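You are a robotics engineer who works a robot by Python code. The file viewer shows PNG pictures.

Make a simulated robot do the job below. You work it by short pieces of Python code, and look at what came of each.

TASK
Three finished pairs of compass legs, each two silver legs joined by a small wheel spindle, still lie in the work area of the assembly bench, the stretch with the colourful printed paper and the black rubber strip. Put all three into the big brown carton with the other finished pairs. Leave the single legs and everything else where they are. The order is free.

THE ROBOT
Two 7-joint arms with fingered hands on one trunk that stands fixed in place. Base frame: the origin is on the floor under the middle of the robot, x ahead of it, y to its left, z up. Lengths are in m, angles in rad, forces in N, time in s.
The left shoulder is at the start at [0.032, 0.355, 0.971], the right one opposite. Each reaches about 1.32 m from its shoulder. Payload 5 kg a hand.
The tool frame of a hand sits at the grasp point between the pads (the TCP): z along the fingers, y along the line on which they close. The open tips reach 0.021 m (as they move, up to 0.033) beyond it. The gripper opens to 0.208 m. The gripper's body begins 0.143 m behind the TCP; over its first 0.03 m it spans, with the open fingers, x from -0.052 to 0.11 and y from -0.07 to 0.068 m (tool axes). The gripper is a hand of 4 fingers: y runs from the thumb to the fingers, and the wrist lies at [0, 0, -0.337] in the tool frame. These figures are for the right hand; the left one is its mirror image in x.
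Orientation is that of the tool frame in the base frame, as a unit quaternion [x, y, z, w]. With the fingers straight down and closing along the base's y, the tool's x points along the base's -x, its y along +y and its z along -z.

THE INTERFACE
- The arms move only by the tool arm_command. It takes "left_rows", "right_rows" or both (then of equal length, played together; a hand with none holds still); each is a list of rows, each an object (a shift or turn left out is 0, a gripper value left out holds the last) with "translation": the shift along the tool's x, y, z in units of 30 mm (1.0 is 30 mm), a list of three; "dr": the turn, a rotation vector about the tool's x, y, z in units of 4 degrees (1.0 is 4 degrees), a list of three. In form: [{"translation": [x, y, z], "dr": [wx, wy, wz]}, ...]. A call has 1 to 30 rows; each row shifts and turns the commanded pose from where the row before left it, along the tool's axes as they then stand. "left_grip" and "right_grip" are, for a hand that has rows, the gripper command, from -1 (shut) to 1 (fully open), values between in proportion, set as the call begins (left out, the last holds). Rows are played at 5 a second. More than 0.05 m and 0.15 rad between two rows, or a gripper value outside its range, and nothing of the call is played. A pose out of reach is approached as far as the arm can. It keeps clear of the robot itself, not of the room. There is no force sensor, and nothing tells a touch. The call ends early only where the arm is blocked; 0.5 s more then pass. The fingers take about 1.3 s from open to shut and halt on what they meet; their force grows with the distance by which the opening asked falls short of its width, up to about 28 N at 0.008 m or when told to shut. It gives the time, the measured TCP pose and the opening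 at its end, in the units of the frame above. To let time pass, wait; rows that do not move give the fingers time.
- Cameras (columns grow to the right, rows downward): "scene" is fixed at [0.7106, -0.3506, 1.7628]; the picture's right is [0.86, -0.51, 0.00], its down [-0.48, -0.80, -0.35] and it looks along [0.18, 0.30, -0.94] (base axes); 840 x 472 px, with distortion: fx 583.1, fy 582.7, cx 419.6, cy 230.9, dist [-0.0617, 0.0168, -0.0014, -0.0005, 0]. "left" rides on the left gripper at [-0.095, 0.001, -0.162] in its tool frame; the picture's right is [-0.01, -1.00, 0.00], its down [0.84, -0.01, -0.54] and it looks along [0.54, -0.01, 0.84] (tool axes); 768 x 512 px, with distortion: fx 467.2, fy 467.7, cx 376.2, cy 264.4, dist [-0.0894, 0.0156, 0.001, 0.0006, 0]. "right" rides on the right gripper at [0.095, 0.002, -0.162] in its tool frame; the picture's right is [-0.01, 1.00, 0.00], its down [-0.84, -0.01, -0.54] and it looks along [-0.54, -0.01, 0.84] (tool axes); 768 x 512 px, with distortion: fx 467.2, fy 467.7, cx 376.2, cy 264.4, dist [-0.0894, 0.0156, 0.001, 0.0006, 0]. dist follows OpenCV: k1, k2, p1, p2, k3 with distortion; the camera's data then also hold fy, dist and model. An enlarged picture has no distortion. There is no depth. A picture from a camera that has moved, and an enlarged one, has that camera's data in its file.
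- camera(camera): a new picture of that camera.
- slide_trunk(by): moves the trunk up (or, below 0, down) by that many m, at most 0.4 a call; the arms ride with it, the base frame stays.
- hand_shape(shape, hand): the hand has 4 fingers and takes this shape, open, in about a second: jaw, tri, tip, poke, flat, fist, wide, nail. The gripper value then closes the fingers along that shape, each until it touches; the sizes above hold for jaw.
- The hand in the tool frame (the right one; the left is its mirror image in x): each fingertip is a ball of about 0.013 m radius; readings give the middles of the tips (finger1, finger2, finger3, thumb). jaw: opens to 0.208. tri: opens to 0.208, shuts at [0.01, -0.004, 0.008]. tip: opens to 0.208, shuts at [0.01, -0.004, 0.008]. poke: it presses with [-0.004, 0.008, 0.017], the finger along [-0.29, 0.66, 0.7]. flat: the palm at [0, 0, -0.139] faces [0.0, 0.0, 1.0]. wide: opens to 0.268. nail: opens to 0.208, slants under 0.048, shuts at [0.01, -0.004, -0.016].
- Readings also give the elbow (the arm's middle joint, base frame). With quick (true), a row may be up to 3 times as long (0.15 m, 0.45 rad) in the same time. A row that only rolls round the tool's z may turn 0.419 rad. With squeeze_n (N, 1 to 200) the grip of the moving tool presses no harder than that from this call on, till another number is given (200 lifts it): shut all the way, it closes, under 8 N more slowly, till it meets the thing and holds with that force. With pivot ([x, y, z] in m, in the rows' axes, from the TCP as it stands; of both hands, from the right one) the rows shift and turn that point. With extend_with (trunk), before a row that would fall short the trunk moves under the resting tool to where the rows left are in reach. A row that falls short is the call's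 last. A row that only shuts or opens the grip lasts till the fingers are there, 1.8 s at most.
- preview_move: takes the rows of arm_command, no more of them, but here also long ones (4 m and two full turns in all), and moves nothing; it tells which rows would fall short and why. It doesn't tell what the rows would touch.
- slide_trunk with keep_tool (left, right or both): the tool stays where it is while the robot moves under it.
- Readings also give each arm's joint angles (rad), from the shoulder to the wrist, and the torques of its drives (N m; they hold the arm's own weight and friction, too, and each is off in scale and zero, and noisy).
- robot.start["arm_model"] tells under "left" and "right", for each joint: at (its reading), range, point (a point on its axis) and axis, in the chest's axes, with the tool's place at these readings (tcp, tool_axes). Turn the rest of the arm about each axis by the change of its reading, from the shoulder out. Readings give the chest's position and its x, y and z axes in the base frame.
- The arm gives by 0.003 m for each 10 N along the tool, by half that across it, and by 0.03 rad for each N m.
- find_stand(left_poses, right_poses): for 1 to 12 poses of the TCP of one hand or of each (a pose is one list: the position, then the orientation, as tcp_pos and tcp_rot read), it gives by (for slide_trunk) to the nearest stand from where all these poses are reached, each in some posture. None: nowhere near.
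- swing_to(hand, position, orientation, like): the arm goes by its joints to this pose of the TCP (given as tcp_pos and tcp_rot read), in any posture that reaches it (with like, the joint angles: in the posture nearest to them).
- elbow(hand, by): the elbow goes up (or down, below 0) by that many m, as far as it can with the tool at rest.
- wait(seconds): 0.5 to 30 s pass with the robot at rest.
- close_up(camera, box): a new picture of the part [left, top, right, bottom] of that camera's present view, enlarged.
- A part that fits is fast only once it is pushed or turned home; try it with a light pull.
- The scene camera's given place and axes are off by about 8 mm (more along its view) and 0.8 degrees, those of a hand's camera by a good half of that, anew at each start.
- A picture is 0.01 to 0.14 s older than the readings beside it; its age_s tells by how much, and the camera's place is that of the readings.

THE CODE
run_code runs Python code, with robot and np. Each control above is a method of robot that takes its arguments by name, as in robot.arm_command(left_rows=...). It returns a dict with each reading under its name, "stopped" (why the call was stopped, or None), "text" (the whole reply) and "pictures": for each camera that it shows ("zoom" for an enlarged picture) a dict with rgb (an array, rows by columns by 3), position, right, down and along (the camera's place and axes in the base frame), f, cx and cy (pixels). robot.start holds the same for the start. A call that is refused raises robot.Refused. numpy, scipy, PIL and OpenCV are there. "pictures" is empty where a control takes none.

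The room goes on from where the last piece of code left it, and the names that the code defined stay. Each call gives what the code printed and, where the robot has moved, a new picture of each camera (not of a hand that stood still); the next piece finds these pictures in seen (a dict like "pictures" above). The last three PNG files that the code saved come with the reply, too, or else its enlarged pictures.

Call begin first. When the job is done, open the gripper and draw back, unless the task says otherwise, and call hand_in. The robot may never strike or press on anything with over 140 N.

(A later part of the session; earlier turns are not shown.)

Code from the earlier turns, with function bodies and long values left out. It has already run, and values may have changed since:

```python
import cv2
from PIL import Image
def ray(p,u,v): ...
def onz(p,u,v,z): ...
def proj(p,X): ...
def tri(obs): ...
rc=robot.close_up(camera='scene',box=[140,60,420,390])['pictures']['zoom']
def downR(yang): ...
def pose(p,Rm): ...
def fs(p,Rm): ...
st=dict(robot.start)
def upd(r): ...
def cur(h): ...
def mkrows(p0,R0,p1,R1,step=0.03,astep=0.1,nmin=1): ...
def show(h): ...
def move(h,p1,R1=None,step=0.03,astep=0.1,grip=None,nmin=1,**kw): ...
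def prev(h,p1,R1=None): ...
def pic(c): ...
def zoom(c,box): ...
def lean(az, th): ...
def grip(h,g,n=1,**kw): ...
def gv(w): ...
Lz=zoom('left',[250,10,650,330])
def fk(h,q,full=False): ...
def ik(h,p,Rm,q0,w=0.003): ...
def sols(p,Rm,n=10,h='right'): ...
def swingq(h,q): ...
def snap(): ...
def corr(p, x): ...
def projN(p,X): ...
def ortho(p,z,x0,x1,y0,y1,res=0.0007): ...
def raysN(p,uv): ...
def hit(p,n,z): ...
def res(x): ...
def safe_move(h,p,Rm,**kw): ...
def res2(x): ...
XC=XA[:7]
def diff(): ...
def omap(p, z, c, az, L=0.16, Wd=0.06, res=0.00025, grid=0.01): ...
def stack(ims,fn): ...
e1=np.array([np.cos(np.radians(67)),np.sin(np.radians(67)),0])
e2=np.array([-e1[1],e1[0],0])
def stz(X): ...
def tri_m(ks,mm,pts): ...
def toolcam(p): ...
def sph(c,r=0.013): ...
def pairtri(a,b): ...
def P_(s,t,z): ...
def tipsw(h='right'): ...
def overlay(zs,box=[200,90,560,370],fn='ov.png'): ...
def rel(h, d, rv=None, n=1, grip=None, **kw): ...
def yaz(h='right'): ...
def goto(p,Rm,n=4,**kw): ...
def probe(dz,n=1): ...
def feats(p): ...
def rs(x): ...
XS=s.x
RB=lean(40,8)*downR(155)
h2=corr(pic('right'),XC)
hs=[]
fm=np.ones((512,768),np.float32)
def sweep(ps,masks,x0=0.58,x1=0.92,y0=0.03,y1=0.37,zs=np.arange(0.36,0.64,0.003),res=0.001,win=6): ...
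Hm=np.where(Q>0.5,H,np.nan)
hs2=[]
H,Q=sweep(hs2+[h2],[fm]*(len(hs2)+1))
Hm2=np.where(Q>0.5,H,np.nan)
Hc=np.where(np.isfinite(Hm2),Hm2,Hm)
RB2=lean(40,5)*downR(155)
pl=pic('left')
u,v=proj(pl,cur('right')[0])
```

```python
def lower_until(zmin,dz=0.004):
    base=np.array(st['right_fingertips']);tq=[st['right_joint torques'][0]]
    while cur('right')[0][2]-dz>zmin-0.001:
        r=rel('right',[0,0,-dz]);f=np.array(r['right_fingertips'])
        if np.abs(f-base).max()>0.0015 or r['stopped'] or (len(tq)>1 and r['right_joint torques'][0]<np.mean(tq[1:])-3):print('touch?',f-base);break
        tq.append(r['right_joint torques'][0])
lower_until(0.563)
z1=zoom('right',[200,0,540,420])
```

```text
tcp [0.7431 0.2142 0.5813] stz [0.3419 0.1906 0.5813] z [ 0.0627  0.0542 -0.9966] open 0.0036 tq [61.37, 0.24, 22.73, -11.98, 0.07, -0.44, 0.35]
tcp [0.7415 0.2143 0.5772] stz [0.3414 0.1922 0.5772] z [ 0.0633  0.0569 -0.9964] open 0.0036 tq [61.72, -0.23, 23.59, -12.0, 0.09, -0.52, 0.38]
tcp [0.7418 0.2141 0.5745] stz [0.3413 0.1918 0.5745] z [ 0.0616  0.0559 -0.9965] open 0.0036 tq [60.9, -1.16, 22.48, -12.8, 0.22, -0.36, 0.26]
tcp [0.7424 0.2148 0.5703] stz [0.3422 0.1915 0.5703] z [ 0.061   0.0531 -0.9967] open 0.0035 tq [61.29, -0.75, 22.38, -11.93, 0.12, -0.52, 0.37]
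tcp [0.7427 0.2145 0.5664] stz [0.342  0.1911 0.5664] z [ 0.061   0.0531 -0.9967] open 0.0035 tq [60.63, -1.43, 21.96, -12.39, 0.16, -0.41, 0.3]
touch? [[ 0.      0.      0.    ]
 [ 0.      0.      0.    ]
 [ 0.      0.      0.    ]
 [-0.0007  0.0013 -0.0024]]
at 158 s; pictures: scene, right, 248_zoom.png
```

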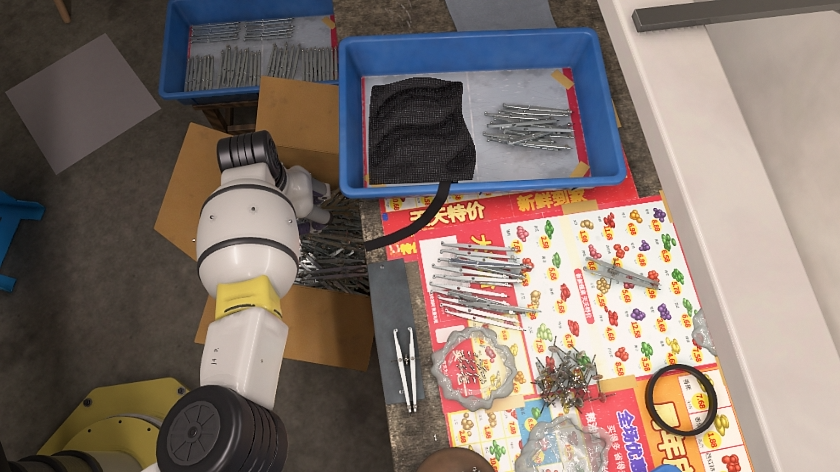

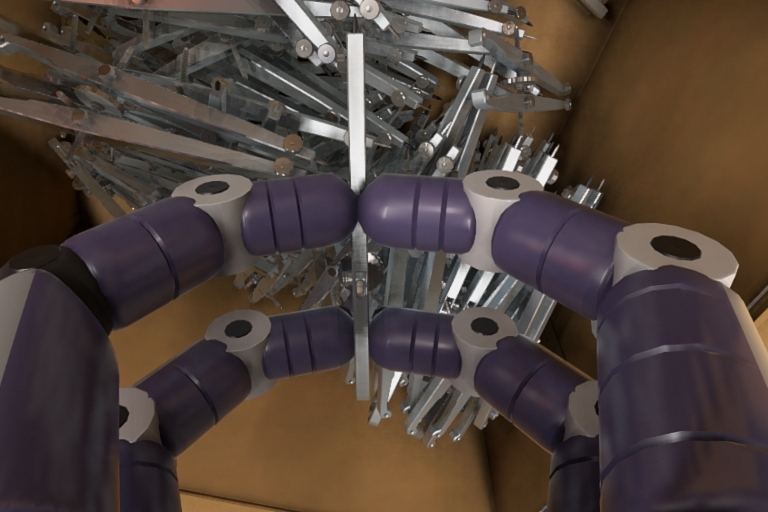

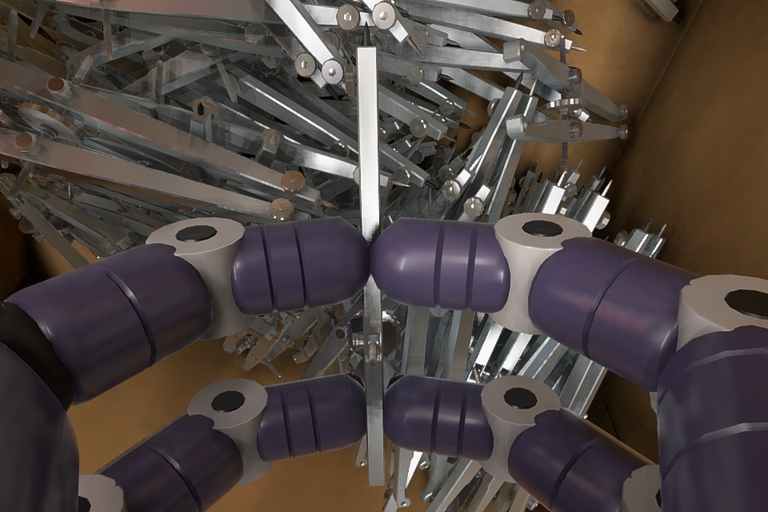

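```python
rel('right',[0,0,-0.004]);z0=zoom('right',[200,0,540,420])
grip('right',gv(0.02),n=4);grip('right',gv(0.045),n=4);upd(robot.wait(seconds=1))
z1=zoom('right',[200,0,540,420])
rel('right',[0,0,0.05],n=6)
move('right',[0.725,0.17,0.70],RB2,step=0.015);upd(robot.wait(seconds=0.5))
```

```text
tcp [0.7428 0.2157 0.5592] stz [0.3432 0.1915 0.5592] z [ 0.061   0.0531 -0.9967] open 0.0035 tq [61.56, -0.88, 23.13, -12.24, 0.12, -0.39, 0.33]
open 0.0202 [[0.0291, 0.0215, -0.0161], [-0.0289, 0.0229, -0.0163], [-0.0286, -0.0228, -0.0164], [0.0282, -0.0235, -0.015]] None
open 0.0468 [[0.0287, 0.0358, -0.0161], [-0.029, 0.0348, -0.0147], [-0.0295, -0.0336, -0.0158], [0.0284, -0.0358, -0.0152]] None
tcp [0.7421 0.2156 0.6133] stz [0.3428 0.1921 0.6133] z [ 0.0638  0.0597 -0.9962] open 0.0468 tq [60.61, 0.06, 23.01, -13.11, 0.27, -0.26, 0.27]
right t 165.7 p [0.7265 0.171  0.6983] yaz 154.4 z [ 0.068   0.057  -0.9961] open 0.0468 elbow [0.5153, -0.278, 1.1057] q [1.906, -0.084, -1.861, 1.232, -1.236, 1.309, 1.693] stopped None
at 166 s; pictures: scene, right, 251_zoom.png, 255_zoom.png
```

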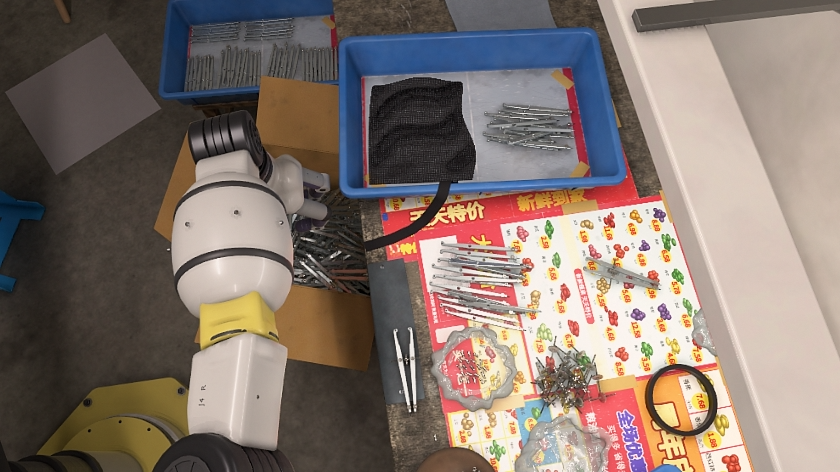

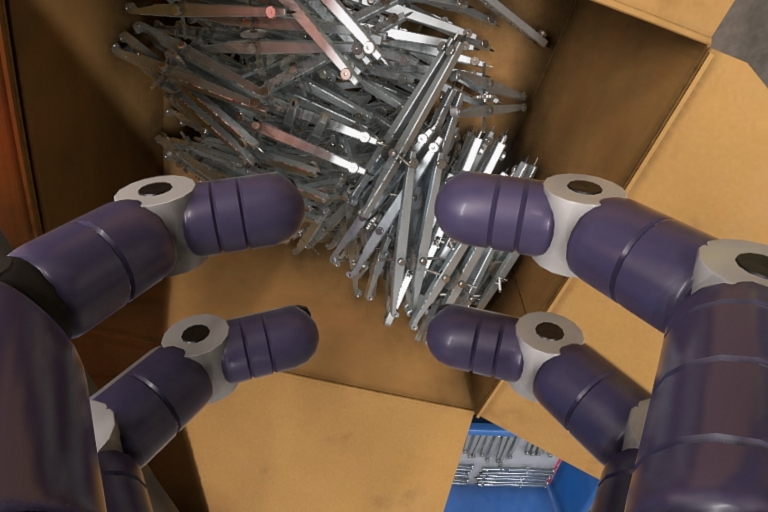

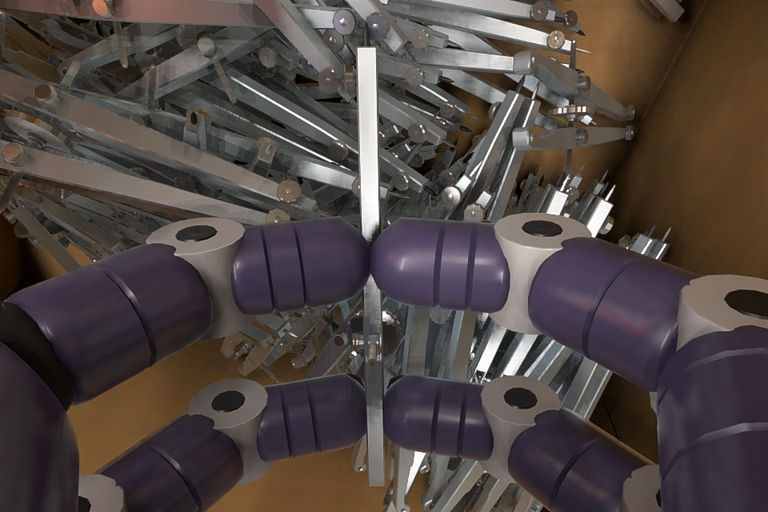

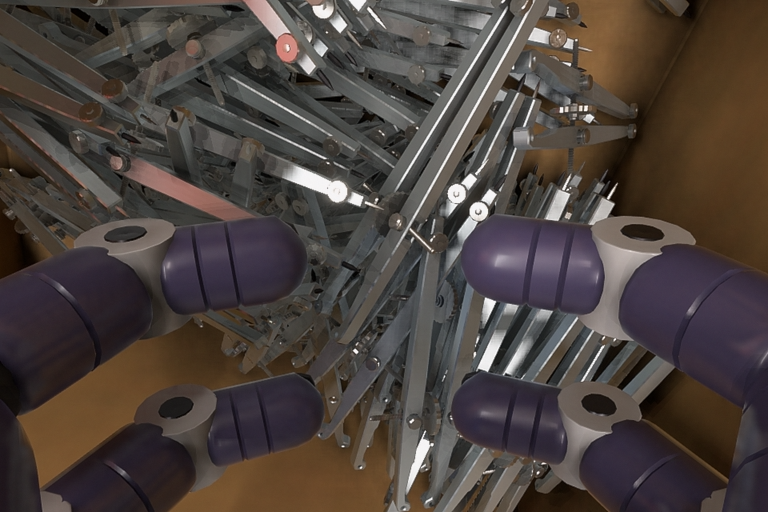

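```python
move('right',[0.7415,0.1292,0.759],RB,step=0.015,grip=gv(0.11));upd(robot.wait(seconds=1))
g1=corr(pic('right'),XC)
move('right',[0.70,0.06,0.78],RB,step=0.015);upd(robot.wait(seconds=0.5))
g2=corr(pic('right'),XC);g2z=corr(zoom('right',[170,40,570,330]),XC)
move('right',[0.75,-0.10,0.86],downR(157),step=0.02)
move('right',[0.76,-0.24,0.88],downR(157),step=0.02);upd(robot.wait(seconds=0.5))
g3=corr(pic('right'),XC)
sc2=corr(zoom('scene',[240,150,390,300]),XS)
cH=[0.78,0.17]
def om(p): return omap(p,0.55,cH,0,L=0.15,Wd=0.15,res=0.0005,grid=0.05)[0]
W=Image.new('RGB',(1200,1200))
for i,p in enumerate([hs[0],g1,corr(rc,XS),sc2]):W.paste(om(p),((i%2)*600,(i//2)*600))
W.save('ba.png')
```

```text
right t 167.8 p [0.742  0.1295 0.7598] yaz 155.1 z [ 0.1091  0.0959 -0.9894] open 0.1097 elbow [0.5137, -0.3313, 1.1459] q [1.97, 0.023, -1.826, 1.321, -1.239, 1.309, 1.674] stopped None
right t 170.7 p [0.7003 0.0603 0.7811] yaz 154.8 z [ 0.1137  0.0961 -0.9888] open 0.1104 elbow [0.5, -0.4111, 1.1743] q [2.04, 0.18, -1.834, 1.555, -1.23, 1.286, 1.738] stopped None
right t 173.6 p [ 0.7506 -0.0996  0.8598] yaz 157.2 z [-0.0022  0.0105 -0.9999] open 0.1104 elbow [0.4775, -0.4872, 1.1831] q [2.075, 0.333, -1.81, 1.412, -1.126, 1.557, 1.424] stopped None
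right t 175.7 p [ 0.7587 -0.2406  0.8799] yaz 156.9 z [ 0.0022 -0.0033 -1.    ] open 0.1104 elbow [0.4358, -0.5828, 1.1831] q [2.112, 0.536, -1.834, 1.478, -1.157, 1.614, 1.3] stopped None
at 176 s; pictures: scene, right, ba.png
```

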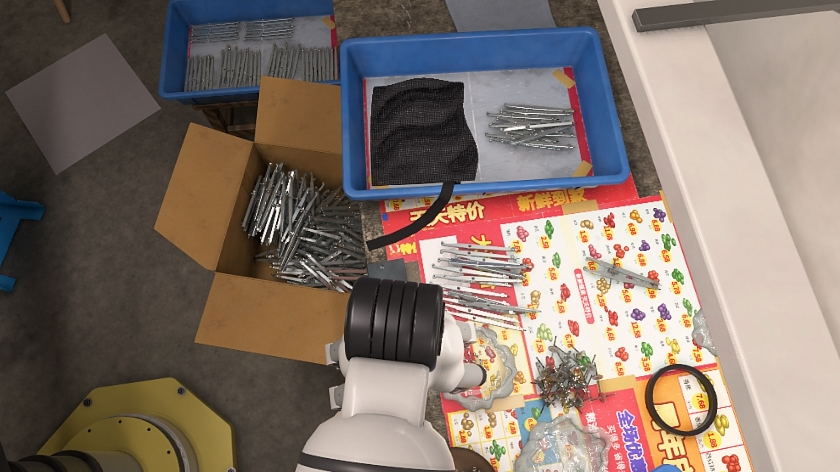

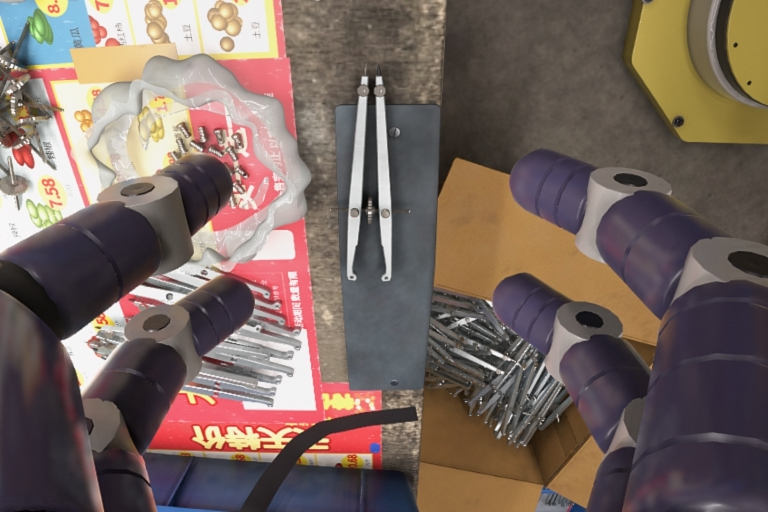

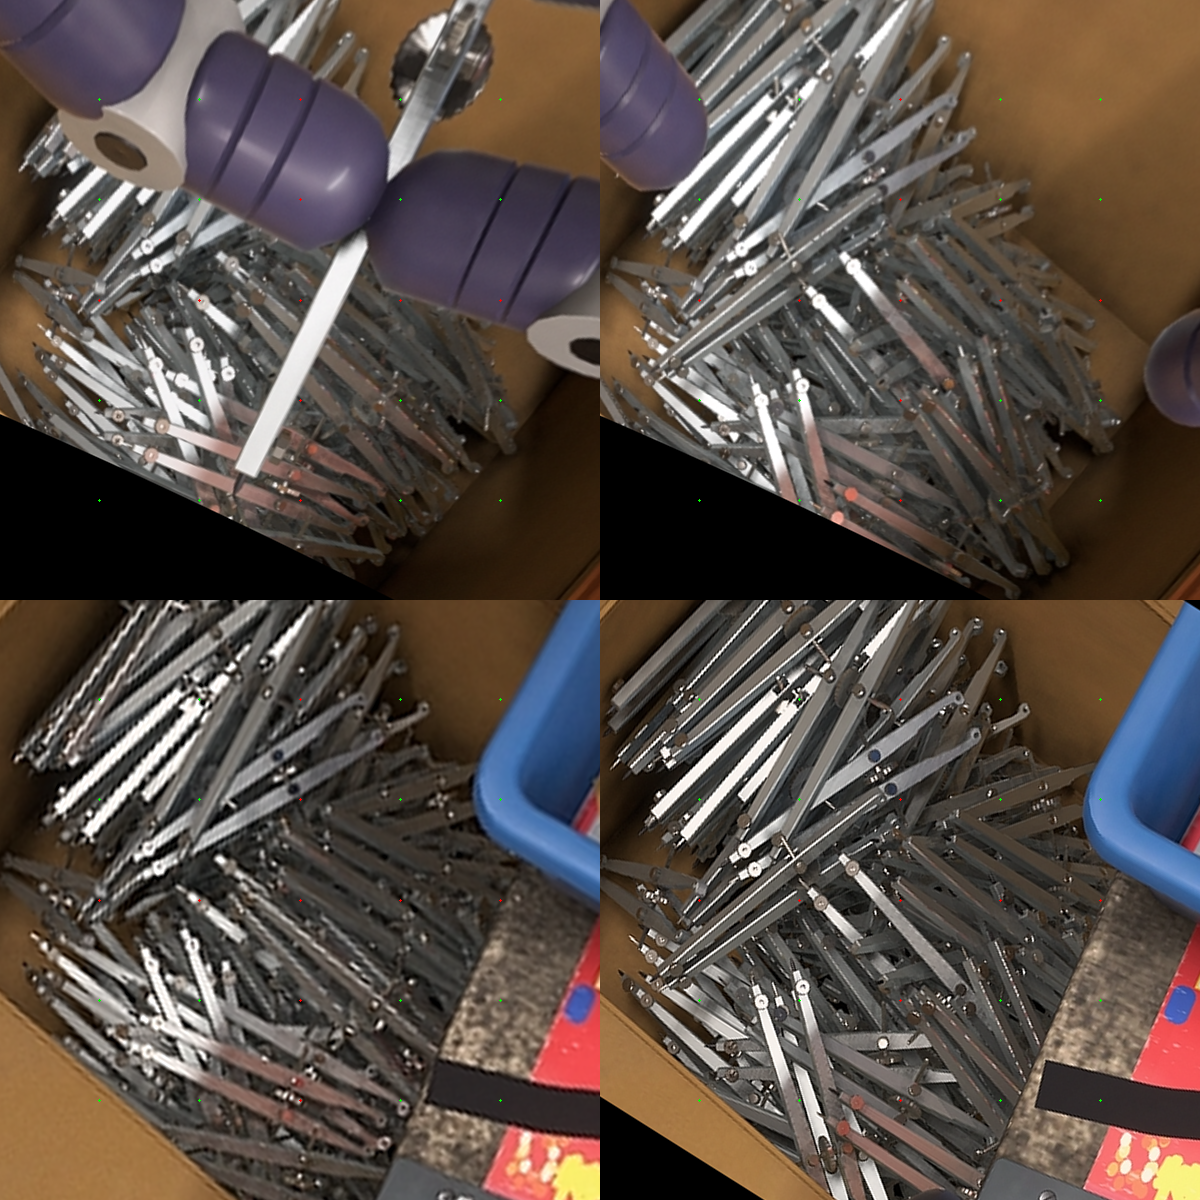

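```python
r=safe_move('left',[0.7182,0.2597,1.0],lean(0,22)*downR(83.5));upd(robot.wait(seconds=0.5))
Lz2=zoom('left',[250,10,650,330])
a=Image.fromarray(Lz['rgb']).crop((110,20,570,440)).resize((1150,1050),Image.LANCZOS);a.save('before.png')
b=Image.fromarray(Lz2['rgb']).crop((110,20,570,440)).resize((1150,1050),Image.LANCZOS);b.save('after.png')
```

```text
left t 180.6 p [0.72   0.2588 0.9998] yaz 83.8 z [ 0.3775  0.0032 -0.926 ] open 0.208 elbow [0.3603, 0.6577, 1.223] q [2.271, 0.707, -1.724, 1.82, -1.37, 1.546, -0.595] stopped None
at 181 s; pictures: scene, left, before.png, after.png
```

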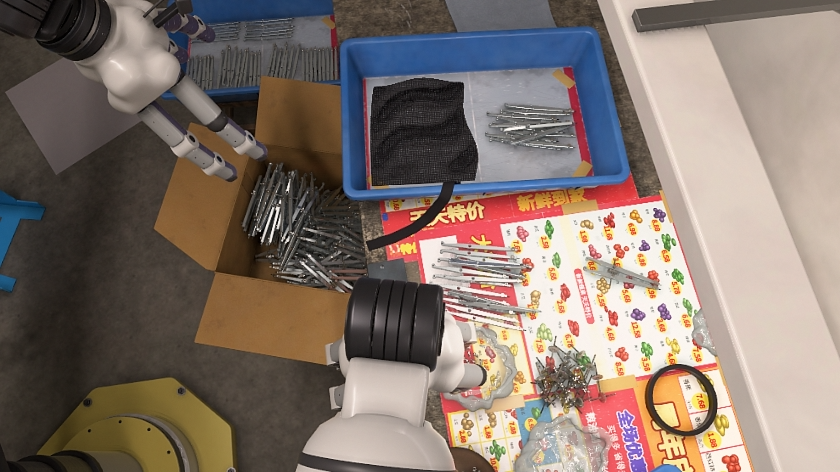

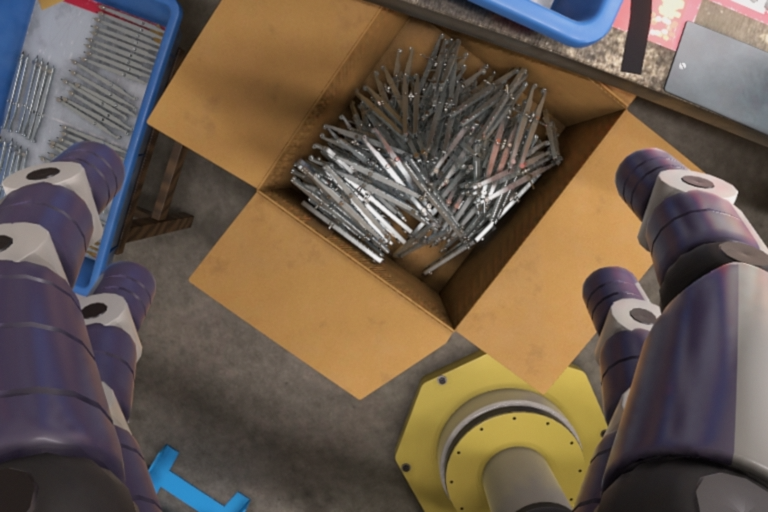

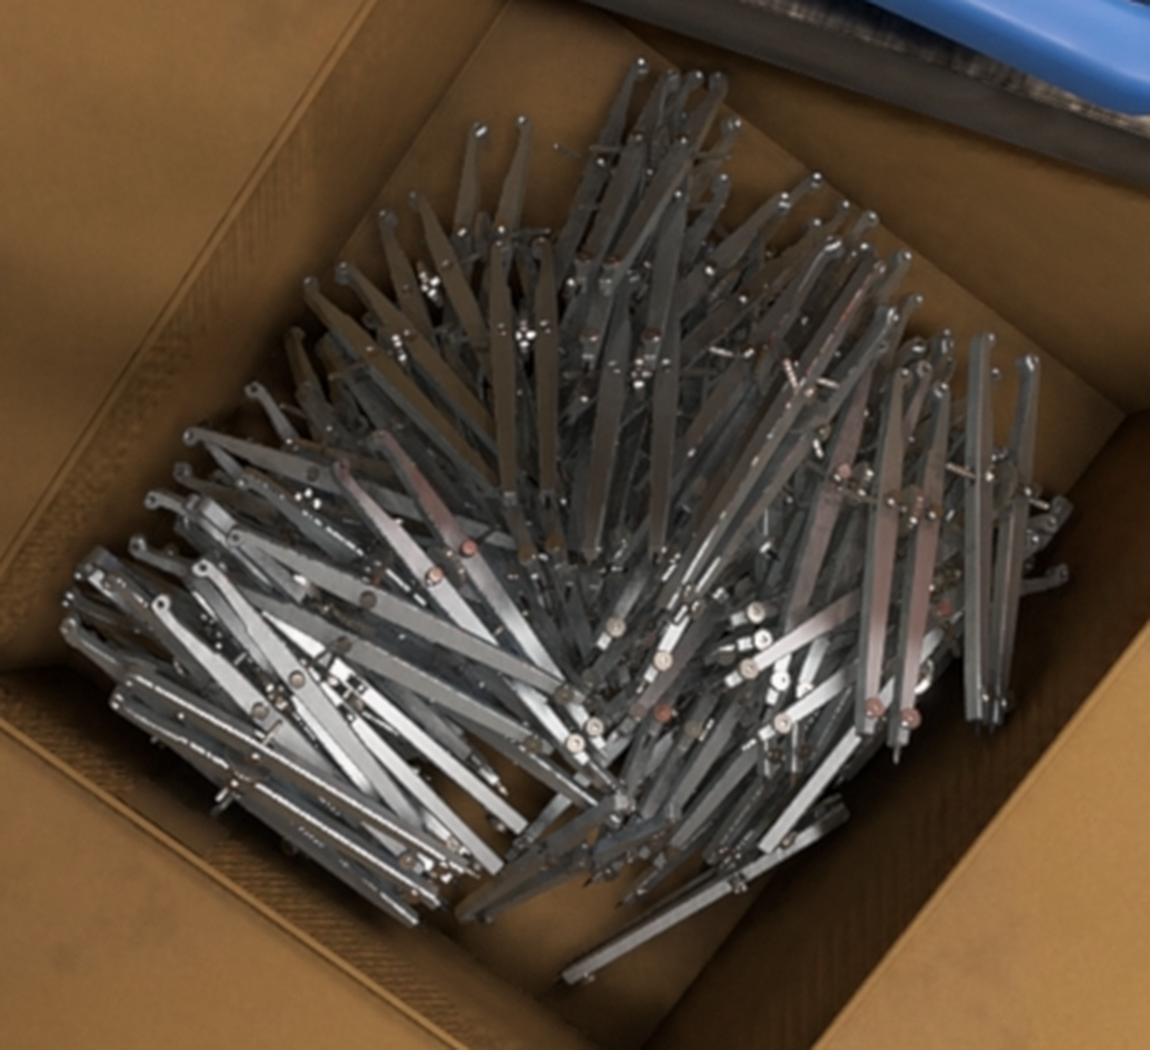

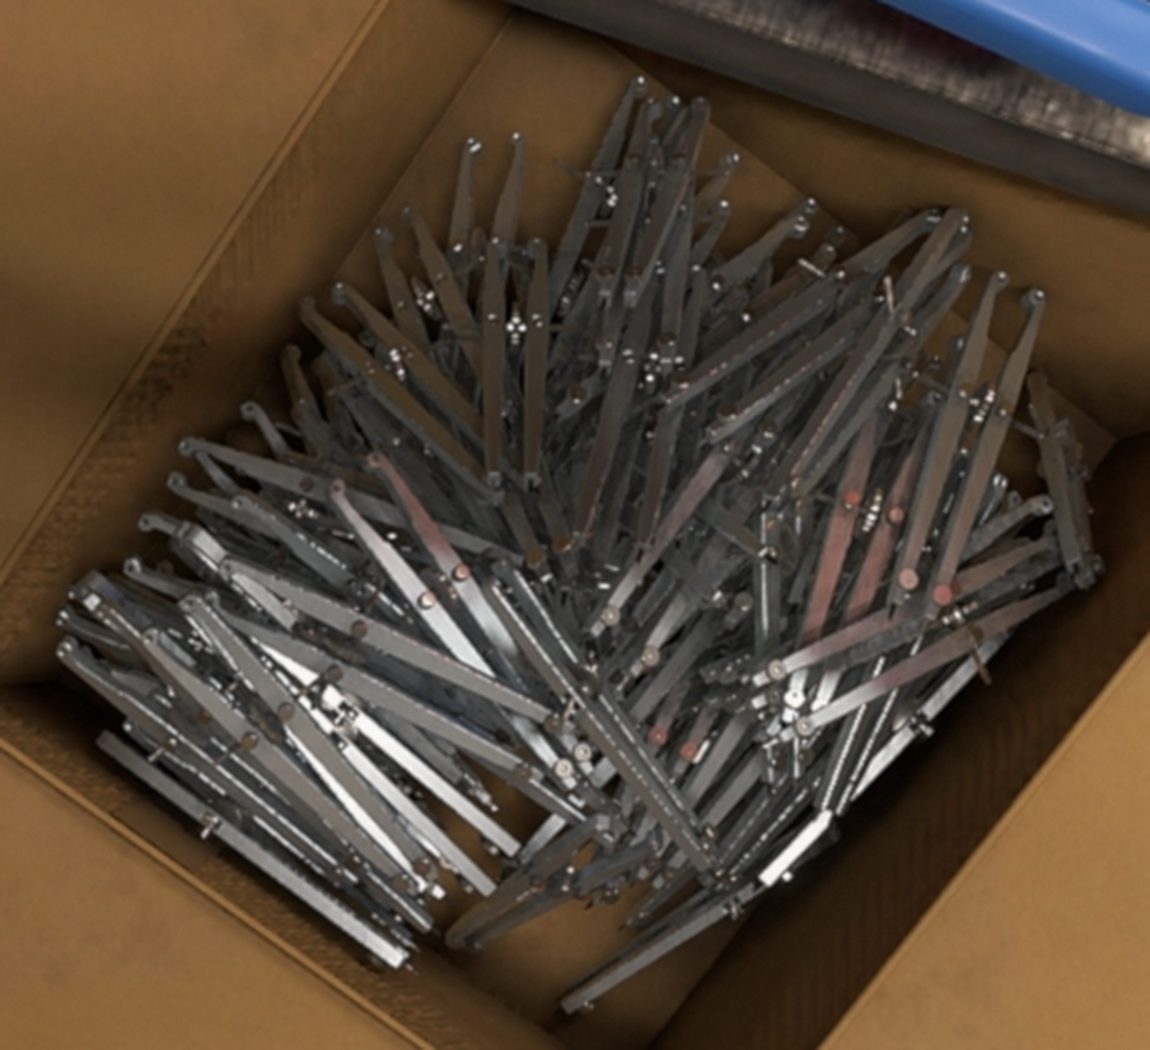

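```python
safe_move('left',[0.56,0.62,1.10],lean(-60,10)*downR(190))
upd(robot.hand_shape(shape='tip',hand='right'))
grip('right',gv(0.046),n=8,squeeze_n=200)
move('right',P_(-0.02,-0.005,0.84),downR(157),step=0.02);upd(robot.wait(seconds=0.5))
pB=corr(zoom('right',[200,0,560,300]),XC)
mB=omap(pB,0.758,P_(-0.04,0,0),67,L=0.10,Wd=0.045,res=0.0002);mB[0].save('m.png')
```

```text
left t 185.5 p [0.5603 0.6183 1.1009] yaz -169.4 z [ 0.0872 -0.1505 -0.9848] open 0.208 elbow [0.1717, 0.8082, 1.1591] q [2.588, 1.171, -1.878, 1.573, -1.066, 2.007, 0.695] stopped None
open 0.0449 [[0.029, 0.0353, 0.0085], [-0.0293, 0.0346, 0.0079], [-0.0288, -0.0352, 0.0081], [0.0287, -0.0361, 0.0089]] None
right t 191.9 p [ 0.781  -0.1952  0.8408] yaz 156.8 z [-0.0022 -0.0039 -1.    ] open 0.0449 elbow [0.4647, -0.5457, 1.1723] q [2.058, 0.445, -1.85, 1.408, -1.169, 1.566, 1.311] stopped None
at 192 s; pictures: scene, right, left, m.png
```

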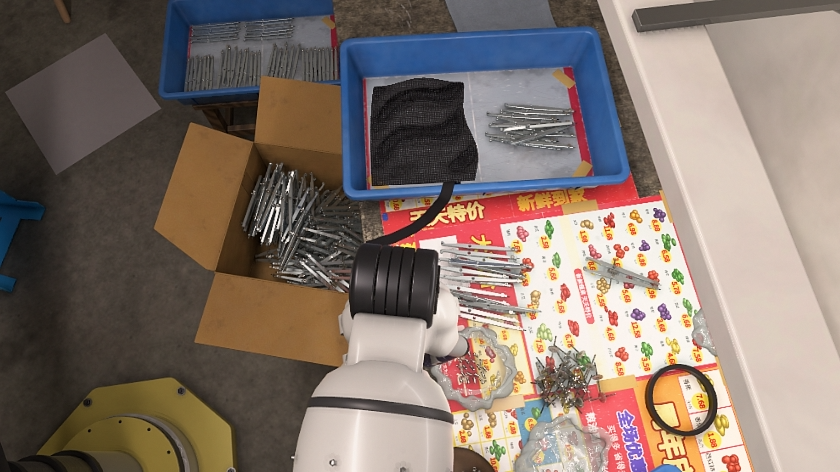

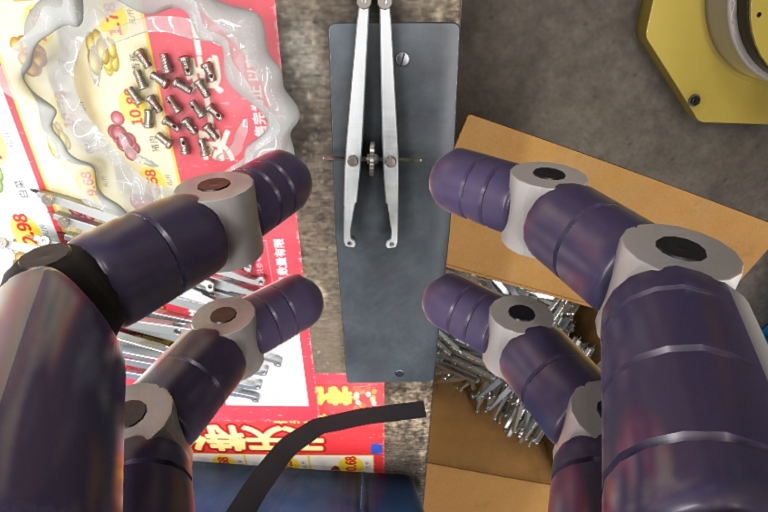

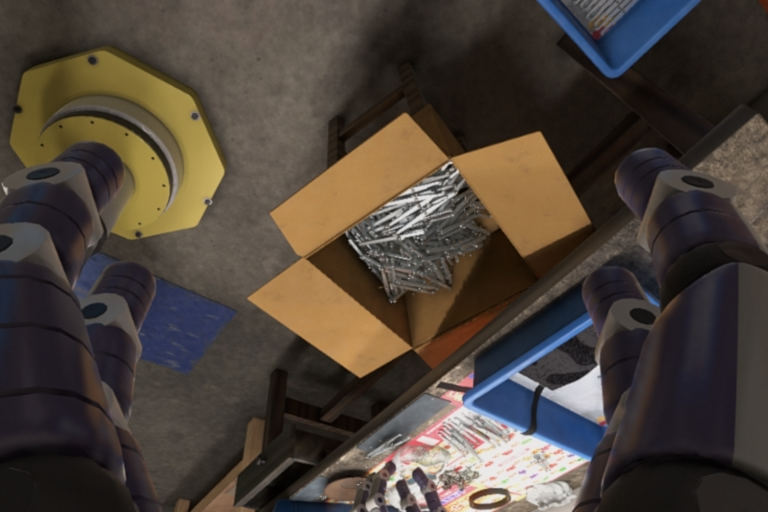

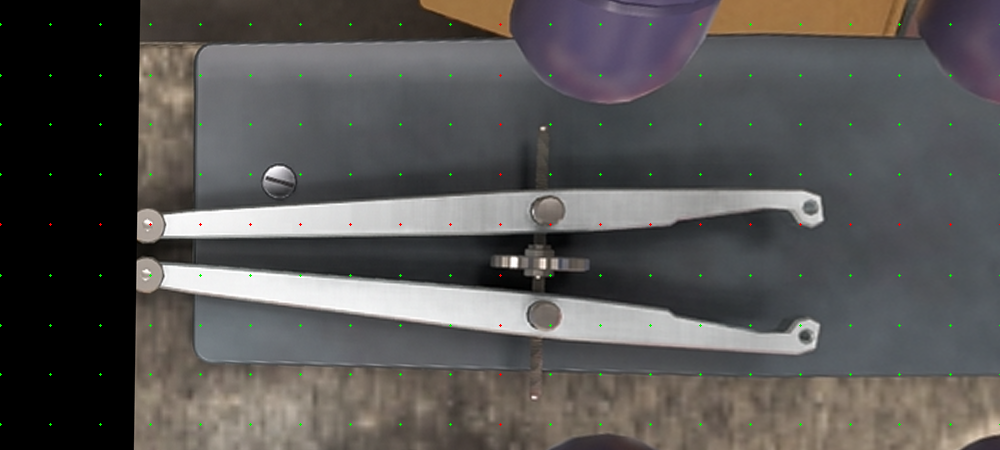

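```python
goto(P_(0.032,-0.010,0.79),downR(155));upd(robot.wait(seconds=0.5))
d=P_(0.032,-0.010,0.774)-cur('right')[0]
rel('right',d,n=4);upd(robot.wait(seconds=0.5));print([stz(t) for t in tipsw()])
zA=overlay(0.757,box=[140,0,620,400])
```

```text
right t 193.6 p [ 0.8067 -0.1491  0.7912] yaz 155.1 z [-0.0061 -0.0015 -1.    ] open 0.0449 elbow [0.4917, -0.499, 1.1436] q [1.986, 0.353, -1.861, 1.325, -1.194, 1.517, 1.342] stopped None
tcp [ 0.809  -0.15    0.7739] stz [ 0.0324 -0.0123  0.7739] z [-0.0011  0.0017 -1.    ] open 0.0449 tq [62.97, -4.75, 26.87, -13.12, 0.53, 0.08, 0.25]
[array([0.0047, 0.0238, 0.7653]), array([0.063 , 0.0214, 0.766 ]), array([ 0.0607, -0.0493,  0.7648]), array([ 0.0029, -0.0483,  0.7648])]
at 196 s; pictures: scene, right, ov.png
```

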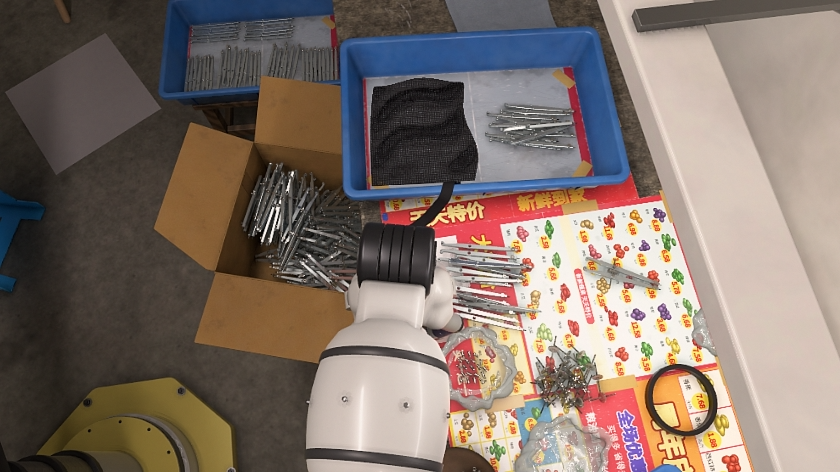

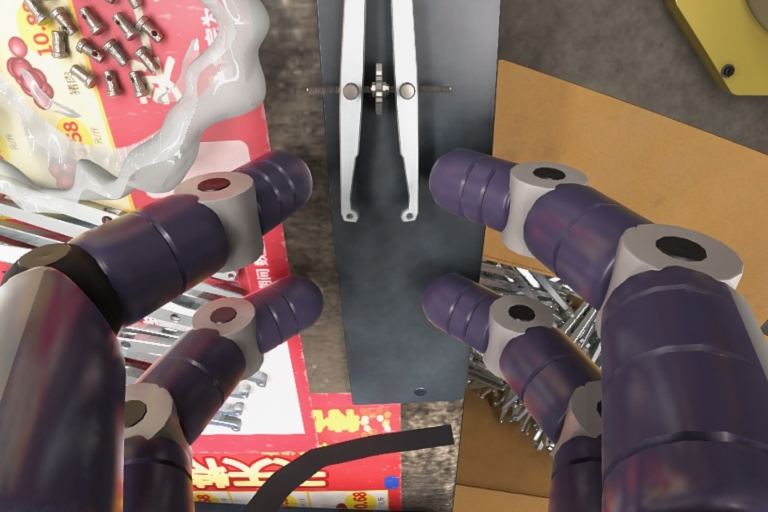

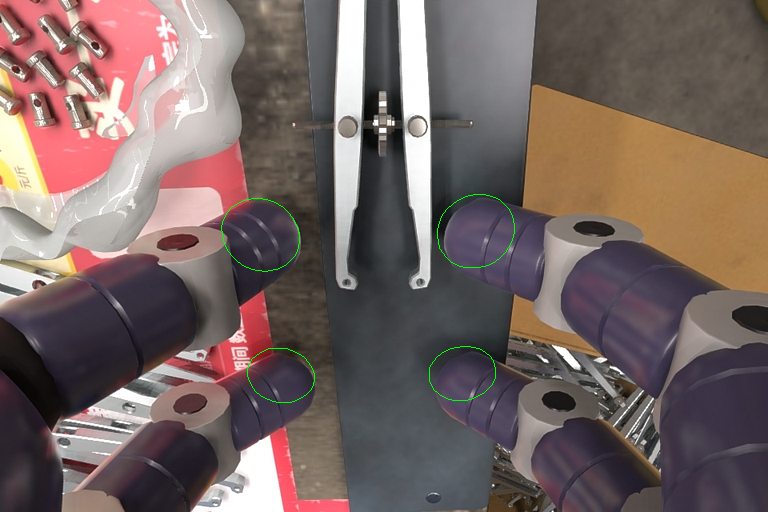

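```python
rel('right',0.004*e2,n=2)
rel('right',[0,0,-0.0082],n=3);print([stz(t) for t in tipsw()])
r=grip('right',gv(0.026),n=5,squeeze_n=3);r=upd(robot.wait(seconds=0.5));print(r['right_opening'],r['right_fingertips'])
z0=zoom('right',[200,0,560,300])
rel('right',0.025*e1+0.002*e2,n=6);r=upd(robot.wait(seconds=0.5));print(r['right_opening'],r['right_fingertips'])
```

```text
tcp [ 0.8043 -0.1484  0.772 ] stz [ 0.032  -0.0074  0.772 ] z [ 0.0011 -0.0017 -1.    ] open 0.0449 tq [63.62, -4.48, 26.76, -13.47, 0.42, 0.09, 0.25]
tcp [ 0.8046 -0.1485  0.7661] stz [ 0.0321 -0.0077  0.7661] z [-0.0011  0.0017 -1.    ] open 0.0449 tq [61.0, -4.28, 25.56, -12.87, 0.44, 0.0, 0.24]
[array([0.0042, 0.0285, 0.7576]), array([0.0624, 0.026 , 0.7583]), array([ 0.0601, -0.0446,  0.7571]), array([ 0.0021, -0.0424,  0.7579])]
open 0.0266 [[0.0283, 0.0296, 0.0076], [-0.0294, 0.024, 0.0073], [-0.0286, -0.023, 0.0085], [0.0297, -0.0264, 0.009]] None
0.0265 [[0.0291, 0.0295, 0.0087], [-0.029, 0.023, 0.0063], [-0.0297, -0.0225, 0.0072], [0.0297, -0.0264, 0.009]]
tcp [ 0.811  -0.1247  0.7657] stz [ 0.0565 -0.0043  0.7657] z [-0.0034 -0.0022 -1.    ] open 0.0271 tq [64.04, -3.89, 25.68, -12.51, 0.33, -0.31, 0.37]
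0.0265 [[0.0283, 0.0304, 0.0078], [-0.0293, 0.0231, 0.0066], [-0.0291, -0.0225, 0.0076], [0.0297, -0.0264, 0.009]]
at 202 s; pictures: scene, right, 296_zoom.png
```

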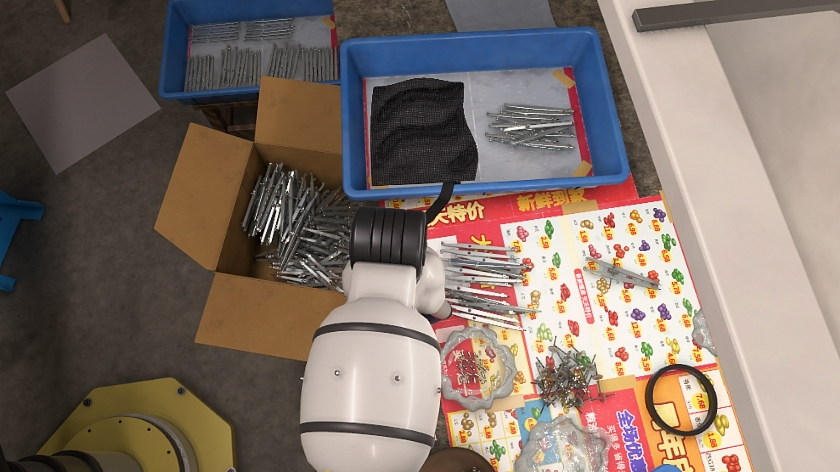

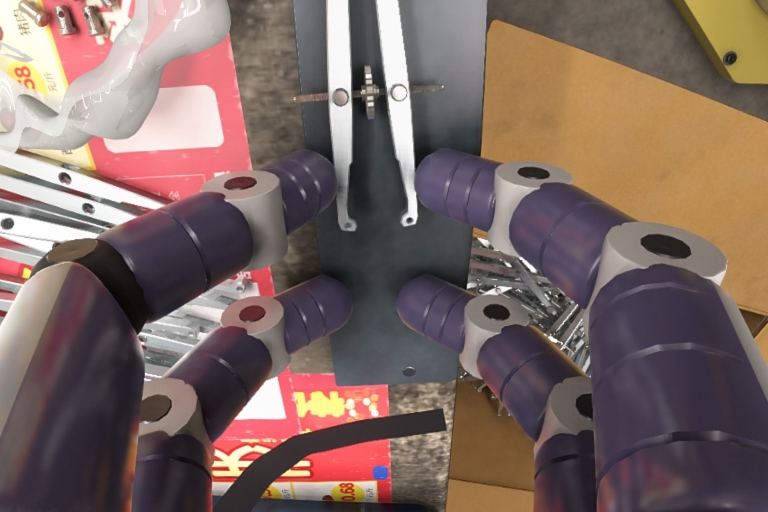

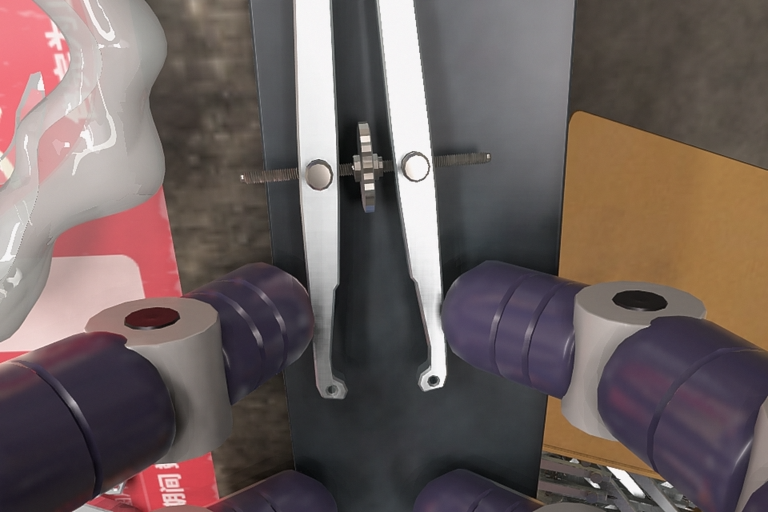

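```python
rel('right',0.075*e1+0.003*e2,n=14);r=upd(robot.wait(seconds=0.5));print(r['right_opening'],r['right_fingertips'])
grip('right',gv(0.044),n=4);upd(robot.wait(seconds=0.5))
rel('right',[0,0,0.03],n=4)
move('right',P_(0.07,-0.002,0.84),downR(158),step=0.015);upd(robot.wait(seconds=0.5))
pB=corr(zoom('right',[200,0,560,300]),XC)
mB=omap(pB,0.756,P_(0.06,0,0),67,L=0.10,Wd=0.045,res=0.0002);mB[0].save('m.png')
```

```text
tcp [ 0.8376 -0.0568  0.767 ] stz [ 0.1294 -0.0022  0.767 ] z [-0.0023 -0.0038 -1.    ] open 0.0268 tq [65.51, -2.4, 23.91, -11.6, 1.0, -0.29, 0.34]
0.0265 [[0.0299, 0.0283, 0.0077], [-0.0294, 0.0239, 0.0073], [-0.0292, -0.0213, 0.007], [0.0297, -0.0264, 0.009]]
open 0.045 [[0.0288, 0.0401, 0.0092], [-0.0288, 0.0355, 0.0077], [-0.0293, -0.0345, 0.0081], [0.0298, -0.0351, 0.0084]] None
tcp [ 0.8391 -0.056   0.7957] stz [ 0.1307 -0.0033  0.7957] z [-0.0011  0.0017 -1.    ] open 0.0443 tq [66.64, -2.1, 24.05, -13.73, 0.4, 0.05, 0.26]
right t 211.4 p [ 0.8121 -0.11    0.8414] yaz 157.8 z [-0.      0.0072 -1.    ] open 0.0443 elbow [0.4954, -0.463, 1.1639] q [2.023, 0.278, -1.834, 1.236, -1.154, 1.562, 1.295] stopped None
at 212 s; pictures: scene, right, m.png
```

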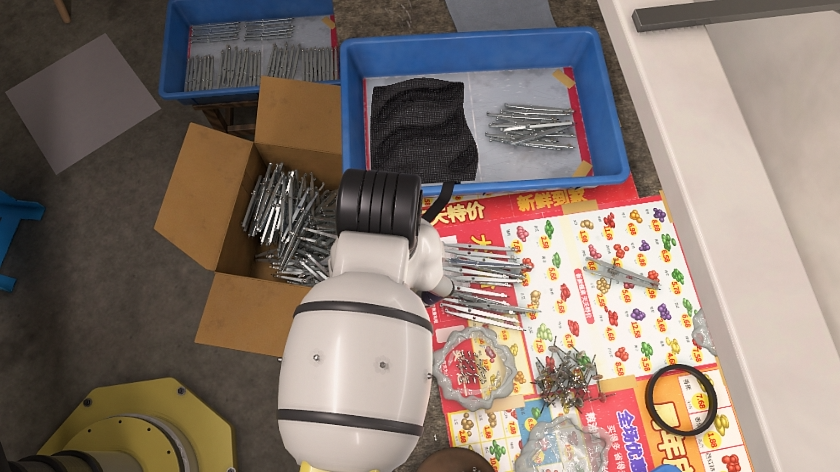

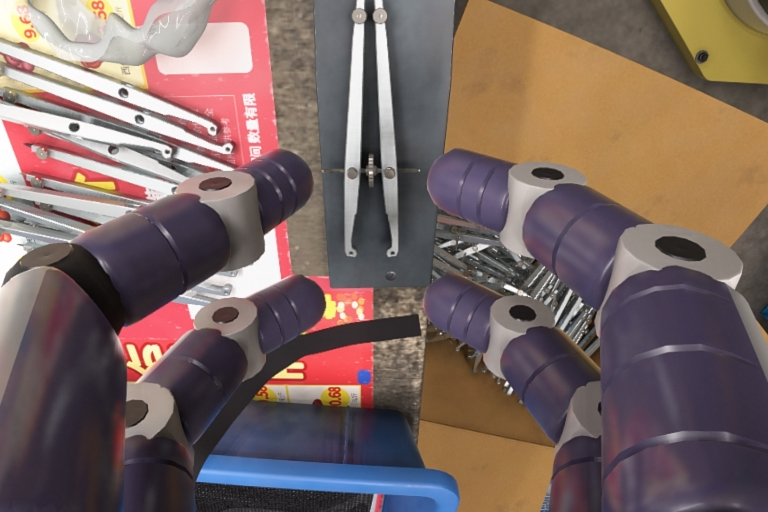

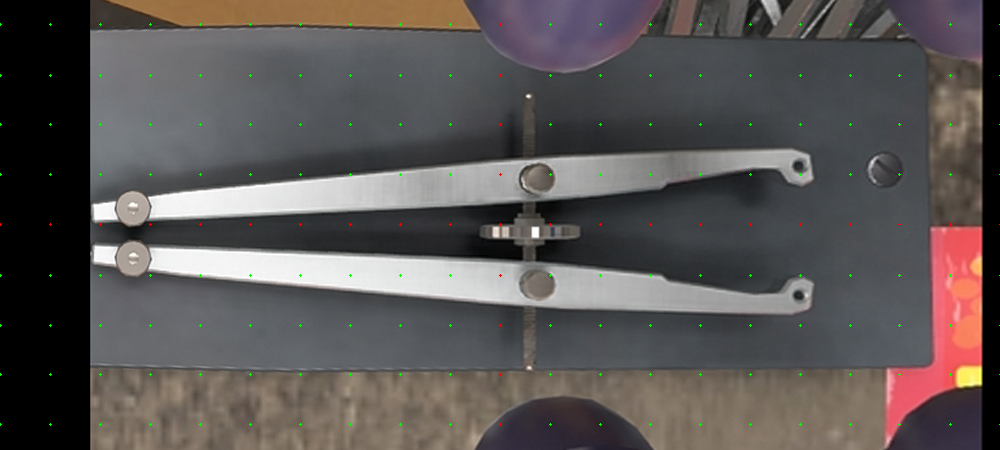

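```python
upd(robot.hand_shape(shape='nail',hand='right'))
grip('right',gv(0.042),n=8,squeeze_n=200);upd(robot.wait(seconds=0.5))
goto(P_(0.068,-0.0015,0.775),downR(157.2));upd(robot.wait(seconds=0.5));print(stz(cur('right')[0]))
d=P_(0.068,-0.0015,0.750)-cur('right')[0]
rel('right',d,n=4);upd(robot.wait(seconds=0.5));print([stz(t) for t in tipsw()])
zA=overlay(0.755,box=[140,0,620,400])
```

```text
open 0.041 [[0.0287, 0.0339, -0.0152], [-0.0298, 0.0337, -0.0162], [-0.0288, -0.0342, -0.0152], [0.0294, -0.0346, -0.0154]] None
right t 219.4 p [ 0.8135 -0.112   0.7736] yaz 157.7 z [-0.0011  0.0017 -1.    ] open 0.041 elbow [0.5035, -0.468, 1.1332] q [1.962, 0.293, -1.859, 1.281, -1.199, 1.496, 1.314] stopped None
[ 0.0691 -0.0017  0.7735]
tcp [ 0.8122 -0.1143  0.751 ] stz [ 0.0665 -0.0013  0.751 ] z [-0.0011  0.0017 -1.    ] open 0.041 tq [64.03, -3.53, 26.57, -12.57, 0.47, 0.1, 0.33]
[array([0.0374, 0.0322, 0.7662]), array([0.0959, 0.0327, 0.7674]), array([ 0.0958, -0.0352,  0.7662]), array([ 0.0376, -0.0363,  0.7662])]
at 222 s; pictures: scene, right, ov.png
```

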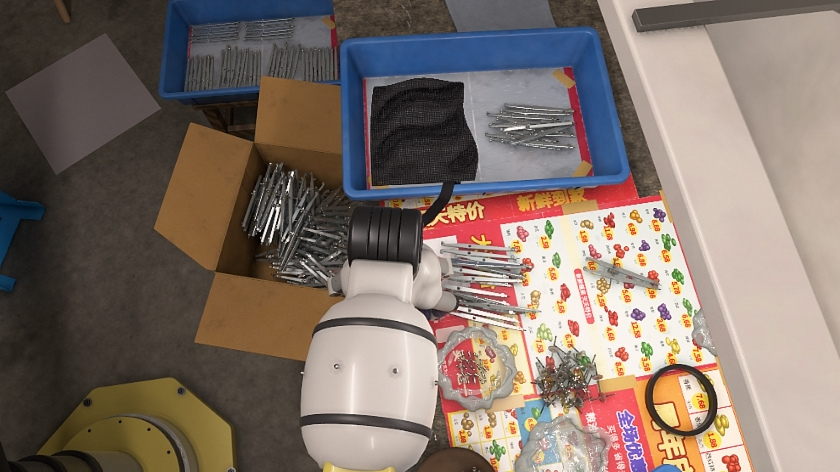

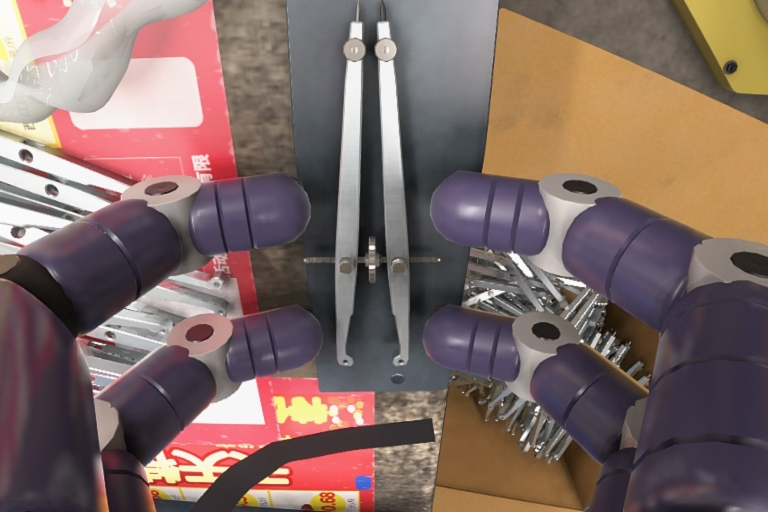

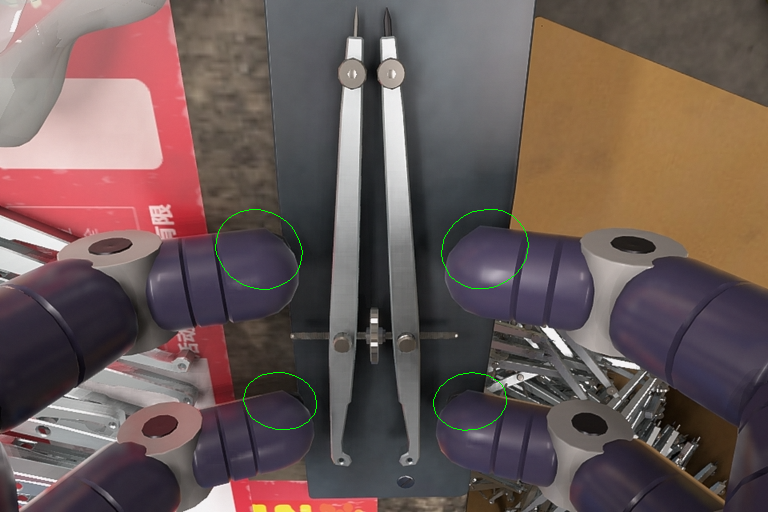

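```python
probe(0.007,2)
base=np.array(st['right_fingertips']);tq0=st['right_joint torques'][0]
for i in range(5):
    r=probe(0.001)
    if np.abs(np.array(r['right_fingertips'])-base).max()>1e-4 or tq0-r['right_joint torques'][0]>2.0 or r['right_tcp_pos'][2]<0.7398:break
r=grip('right',-1,n=1,squeeze_n=5);r=upd(robot.wait(seconds=1.0));print(r['right_opening'],r['right_fingertips'],r['right_joint torques'])
z0=zoom('right',[220,140,530,400])
rel('right',[0,0,0.006],n=3);r=upd(robot.wait(seconds=1.5));print(r['right_opening'],r['right_fingertips'])
z1=zoom('right',[220,140,530,400])
```

```text
tcp [ 0.8128 -0.1141  0.7428] stz [ 0.0669 -0.0018  0.7428] z [-0.0022  0.0033 -1.    ] open 0.041 tq [64.89, -2.76, 26.27, -12.51, 0.27, -0.01, 0.3]
   tips [ 33.9 -15.2  33.7 -16.2 -34.2 -15.2 -34.6 -15.4] wz [0.758  0.7592 0.758  0.758 ]
tcp [ 0.8121 -0.1135  0.7424] stz [ 0.0672 -0.0009  0.7424] z [-0.0022  0.0033 -1.    ] open 0.041 tq [64.73, -2.99, 26.22, -12.59, 0.32, -0.07, 0.32]
   tips [ 33.9 -15.2  33.7 -16.2 -34.2 -15.2 -34.6 -15.4] wz [0.7576 0.7588 0.7576 0.7576]
tcp [ 0.8122 -0.1141  0.741 ] stz [ 0.0667 -0.0012  0.741 ] z [-0.0022  0.0033 -1.    ] open 0.041 tq [64.95, -3.11, 26.4, -12.51, 0.35, 0.01, 0.29]
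   tips [ 33.9 -15.2  33.7 -16.2 -34.2 -15.2 -34.6 -15.4] wz [0.7562 0.7574 0.7562 0.7562]
tcp [ 0.8128 -0.1144  0.7397] stz [ 0.0666 -0.0019  0.7397] z [-0.0022  0.0033 -1.    ] open 0.041 tq [64.95, -3.13, 26.31, -12.21, 0.44, -0.08, 0.36]
   tips [ 33.9 -15.2  33.7 -16.2 -33.3 -16.3 -34.6 -15.4] wz [0.7549 0.7561 0.756  0.7549]
open 0.0255 [[0.0291, 0.0209, -0.016], [-0.0295, 0.0268, -0.0163], [-0.0291, -0.0267, -0.0154], [0.029, -0.024, -0.0157]] None
0.0255 [[0.0291, 0.0209, -0.016], [-0.0295, 0.0268, -0.0163], [-0.0291, -0.0267, -0.0154], [0.029, -0.024, -0.0157]] [64.99, -3.69, 26.12, -12.38, 0.34, -0.04, 0.27]
tcp [ 0.8118 -0.1147  0.7467] stz [ 0.066  -0.0011  0.7467] z [-0.0033  0.005  -1.    ] open 0.0253 tq [64.5, -3.88, 26.09, -12.74, 0.45, 0.03, 0.31]
0.0253 [[0.0291, 0.0209, -0.016], [-0.0295, 0.0268, -0.0163], [-0.0291, -0.0267, -0.0154], [0.029, -0.024, -0.0157]]
at 229 s; pictures: scene, right, 324_zoom.png, 327_zoom.png
```

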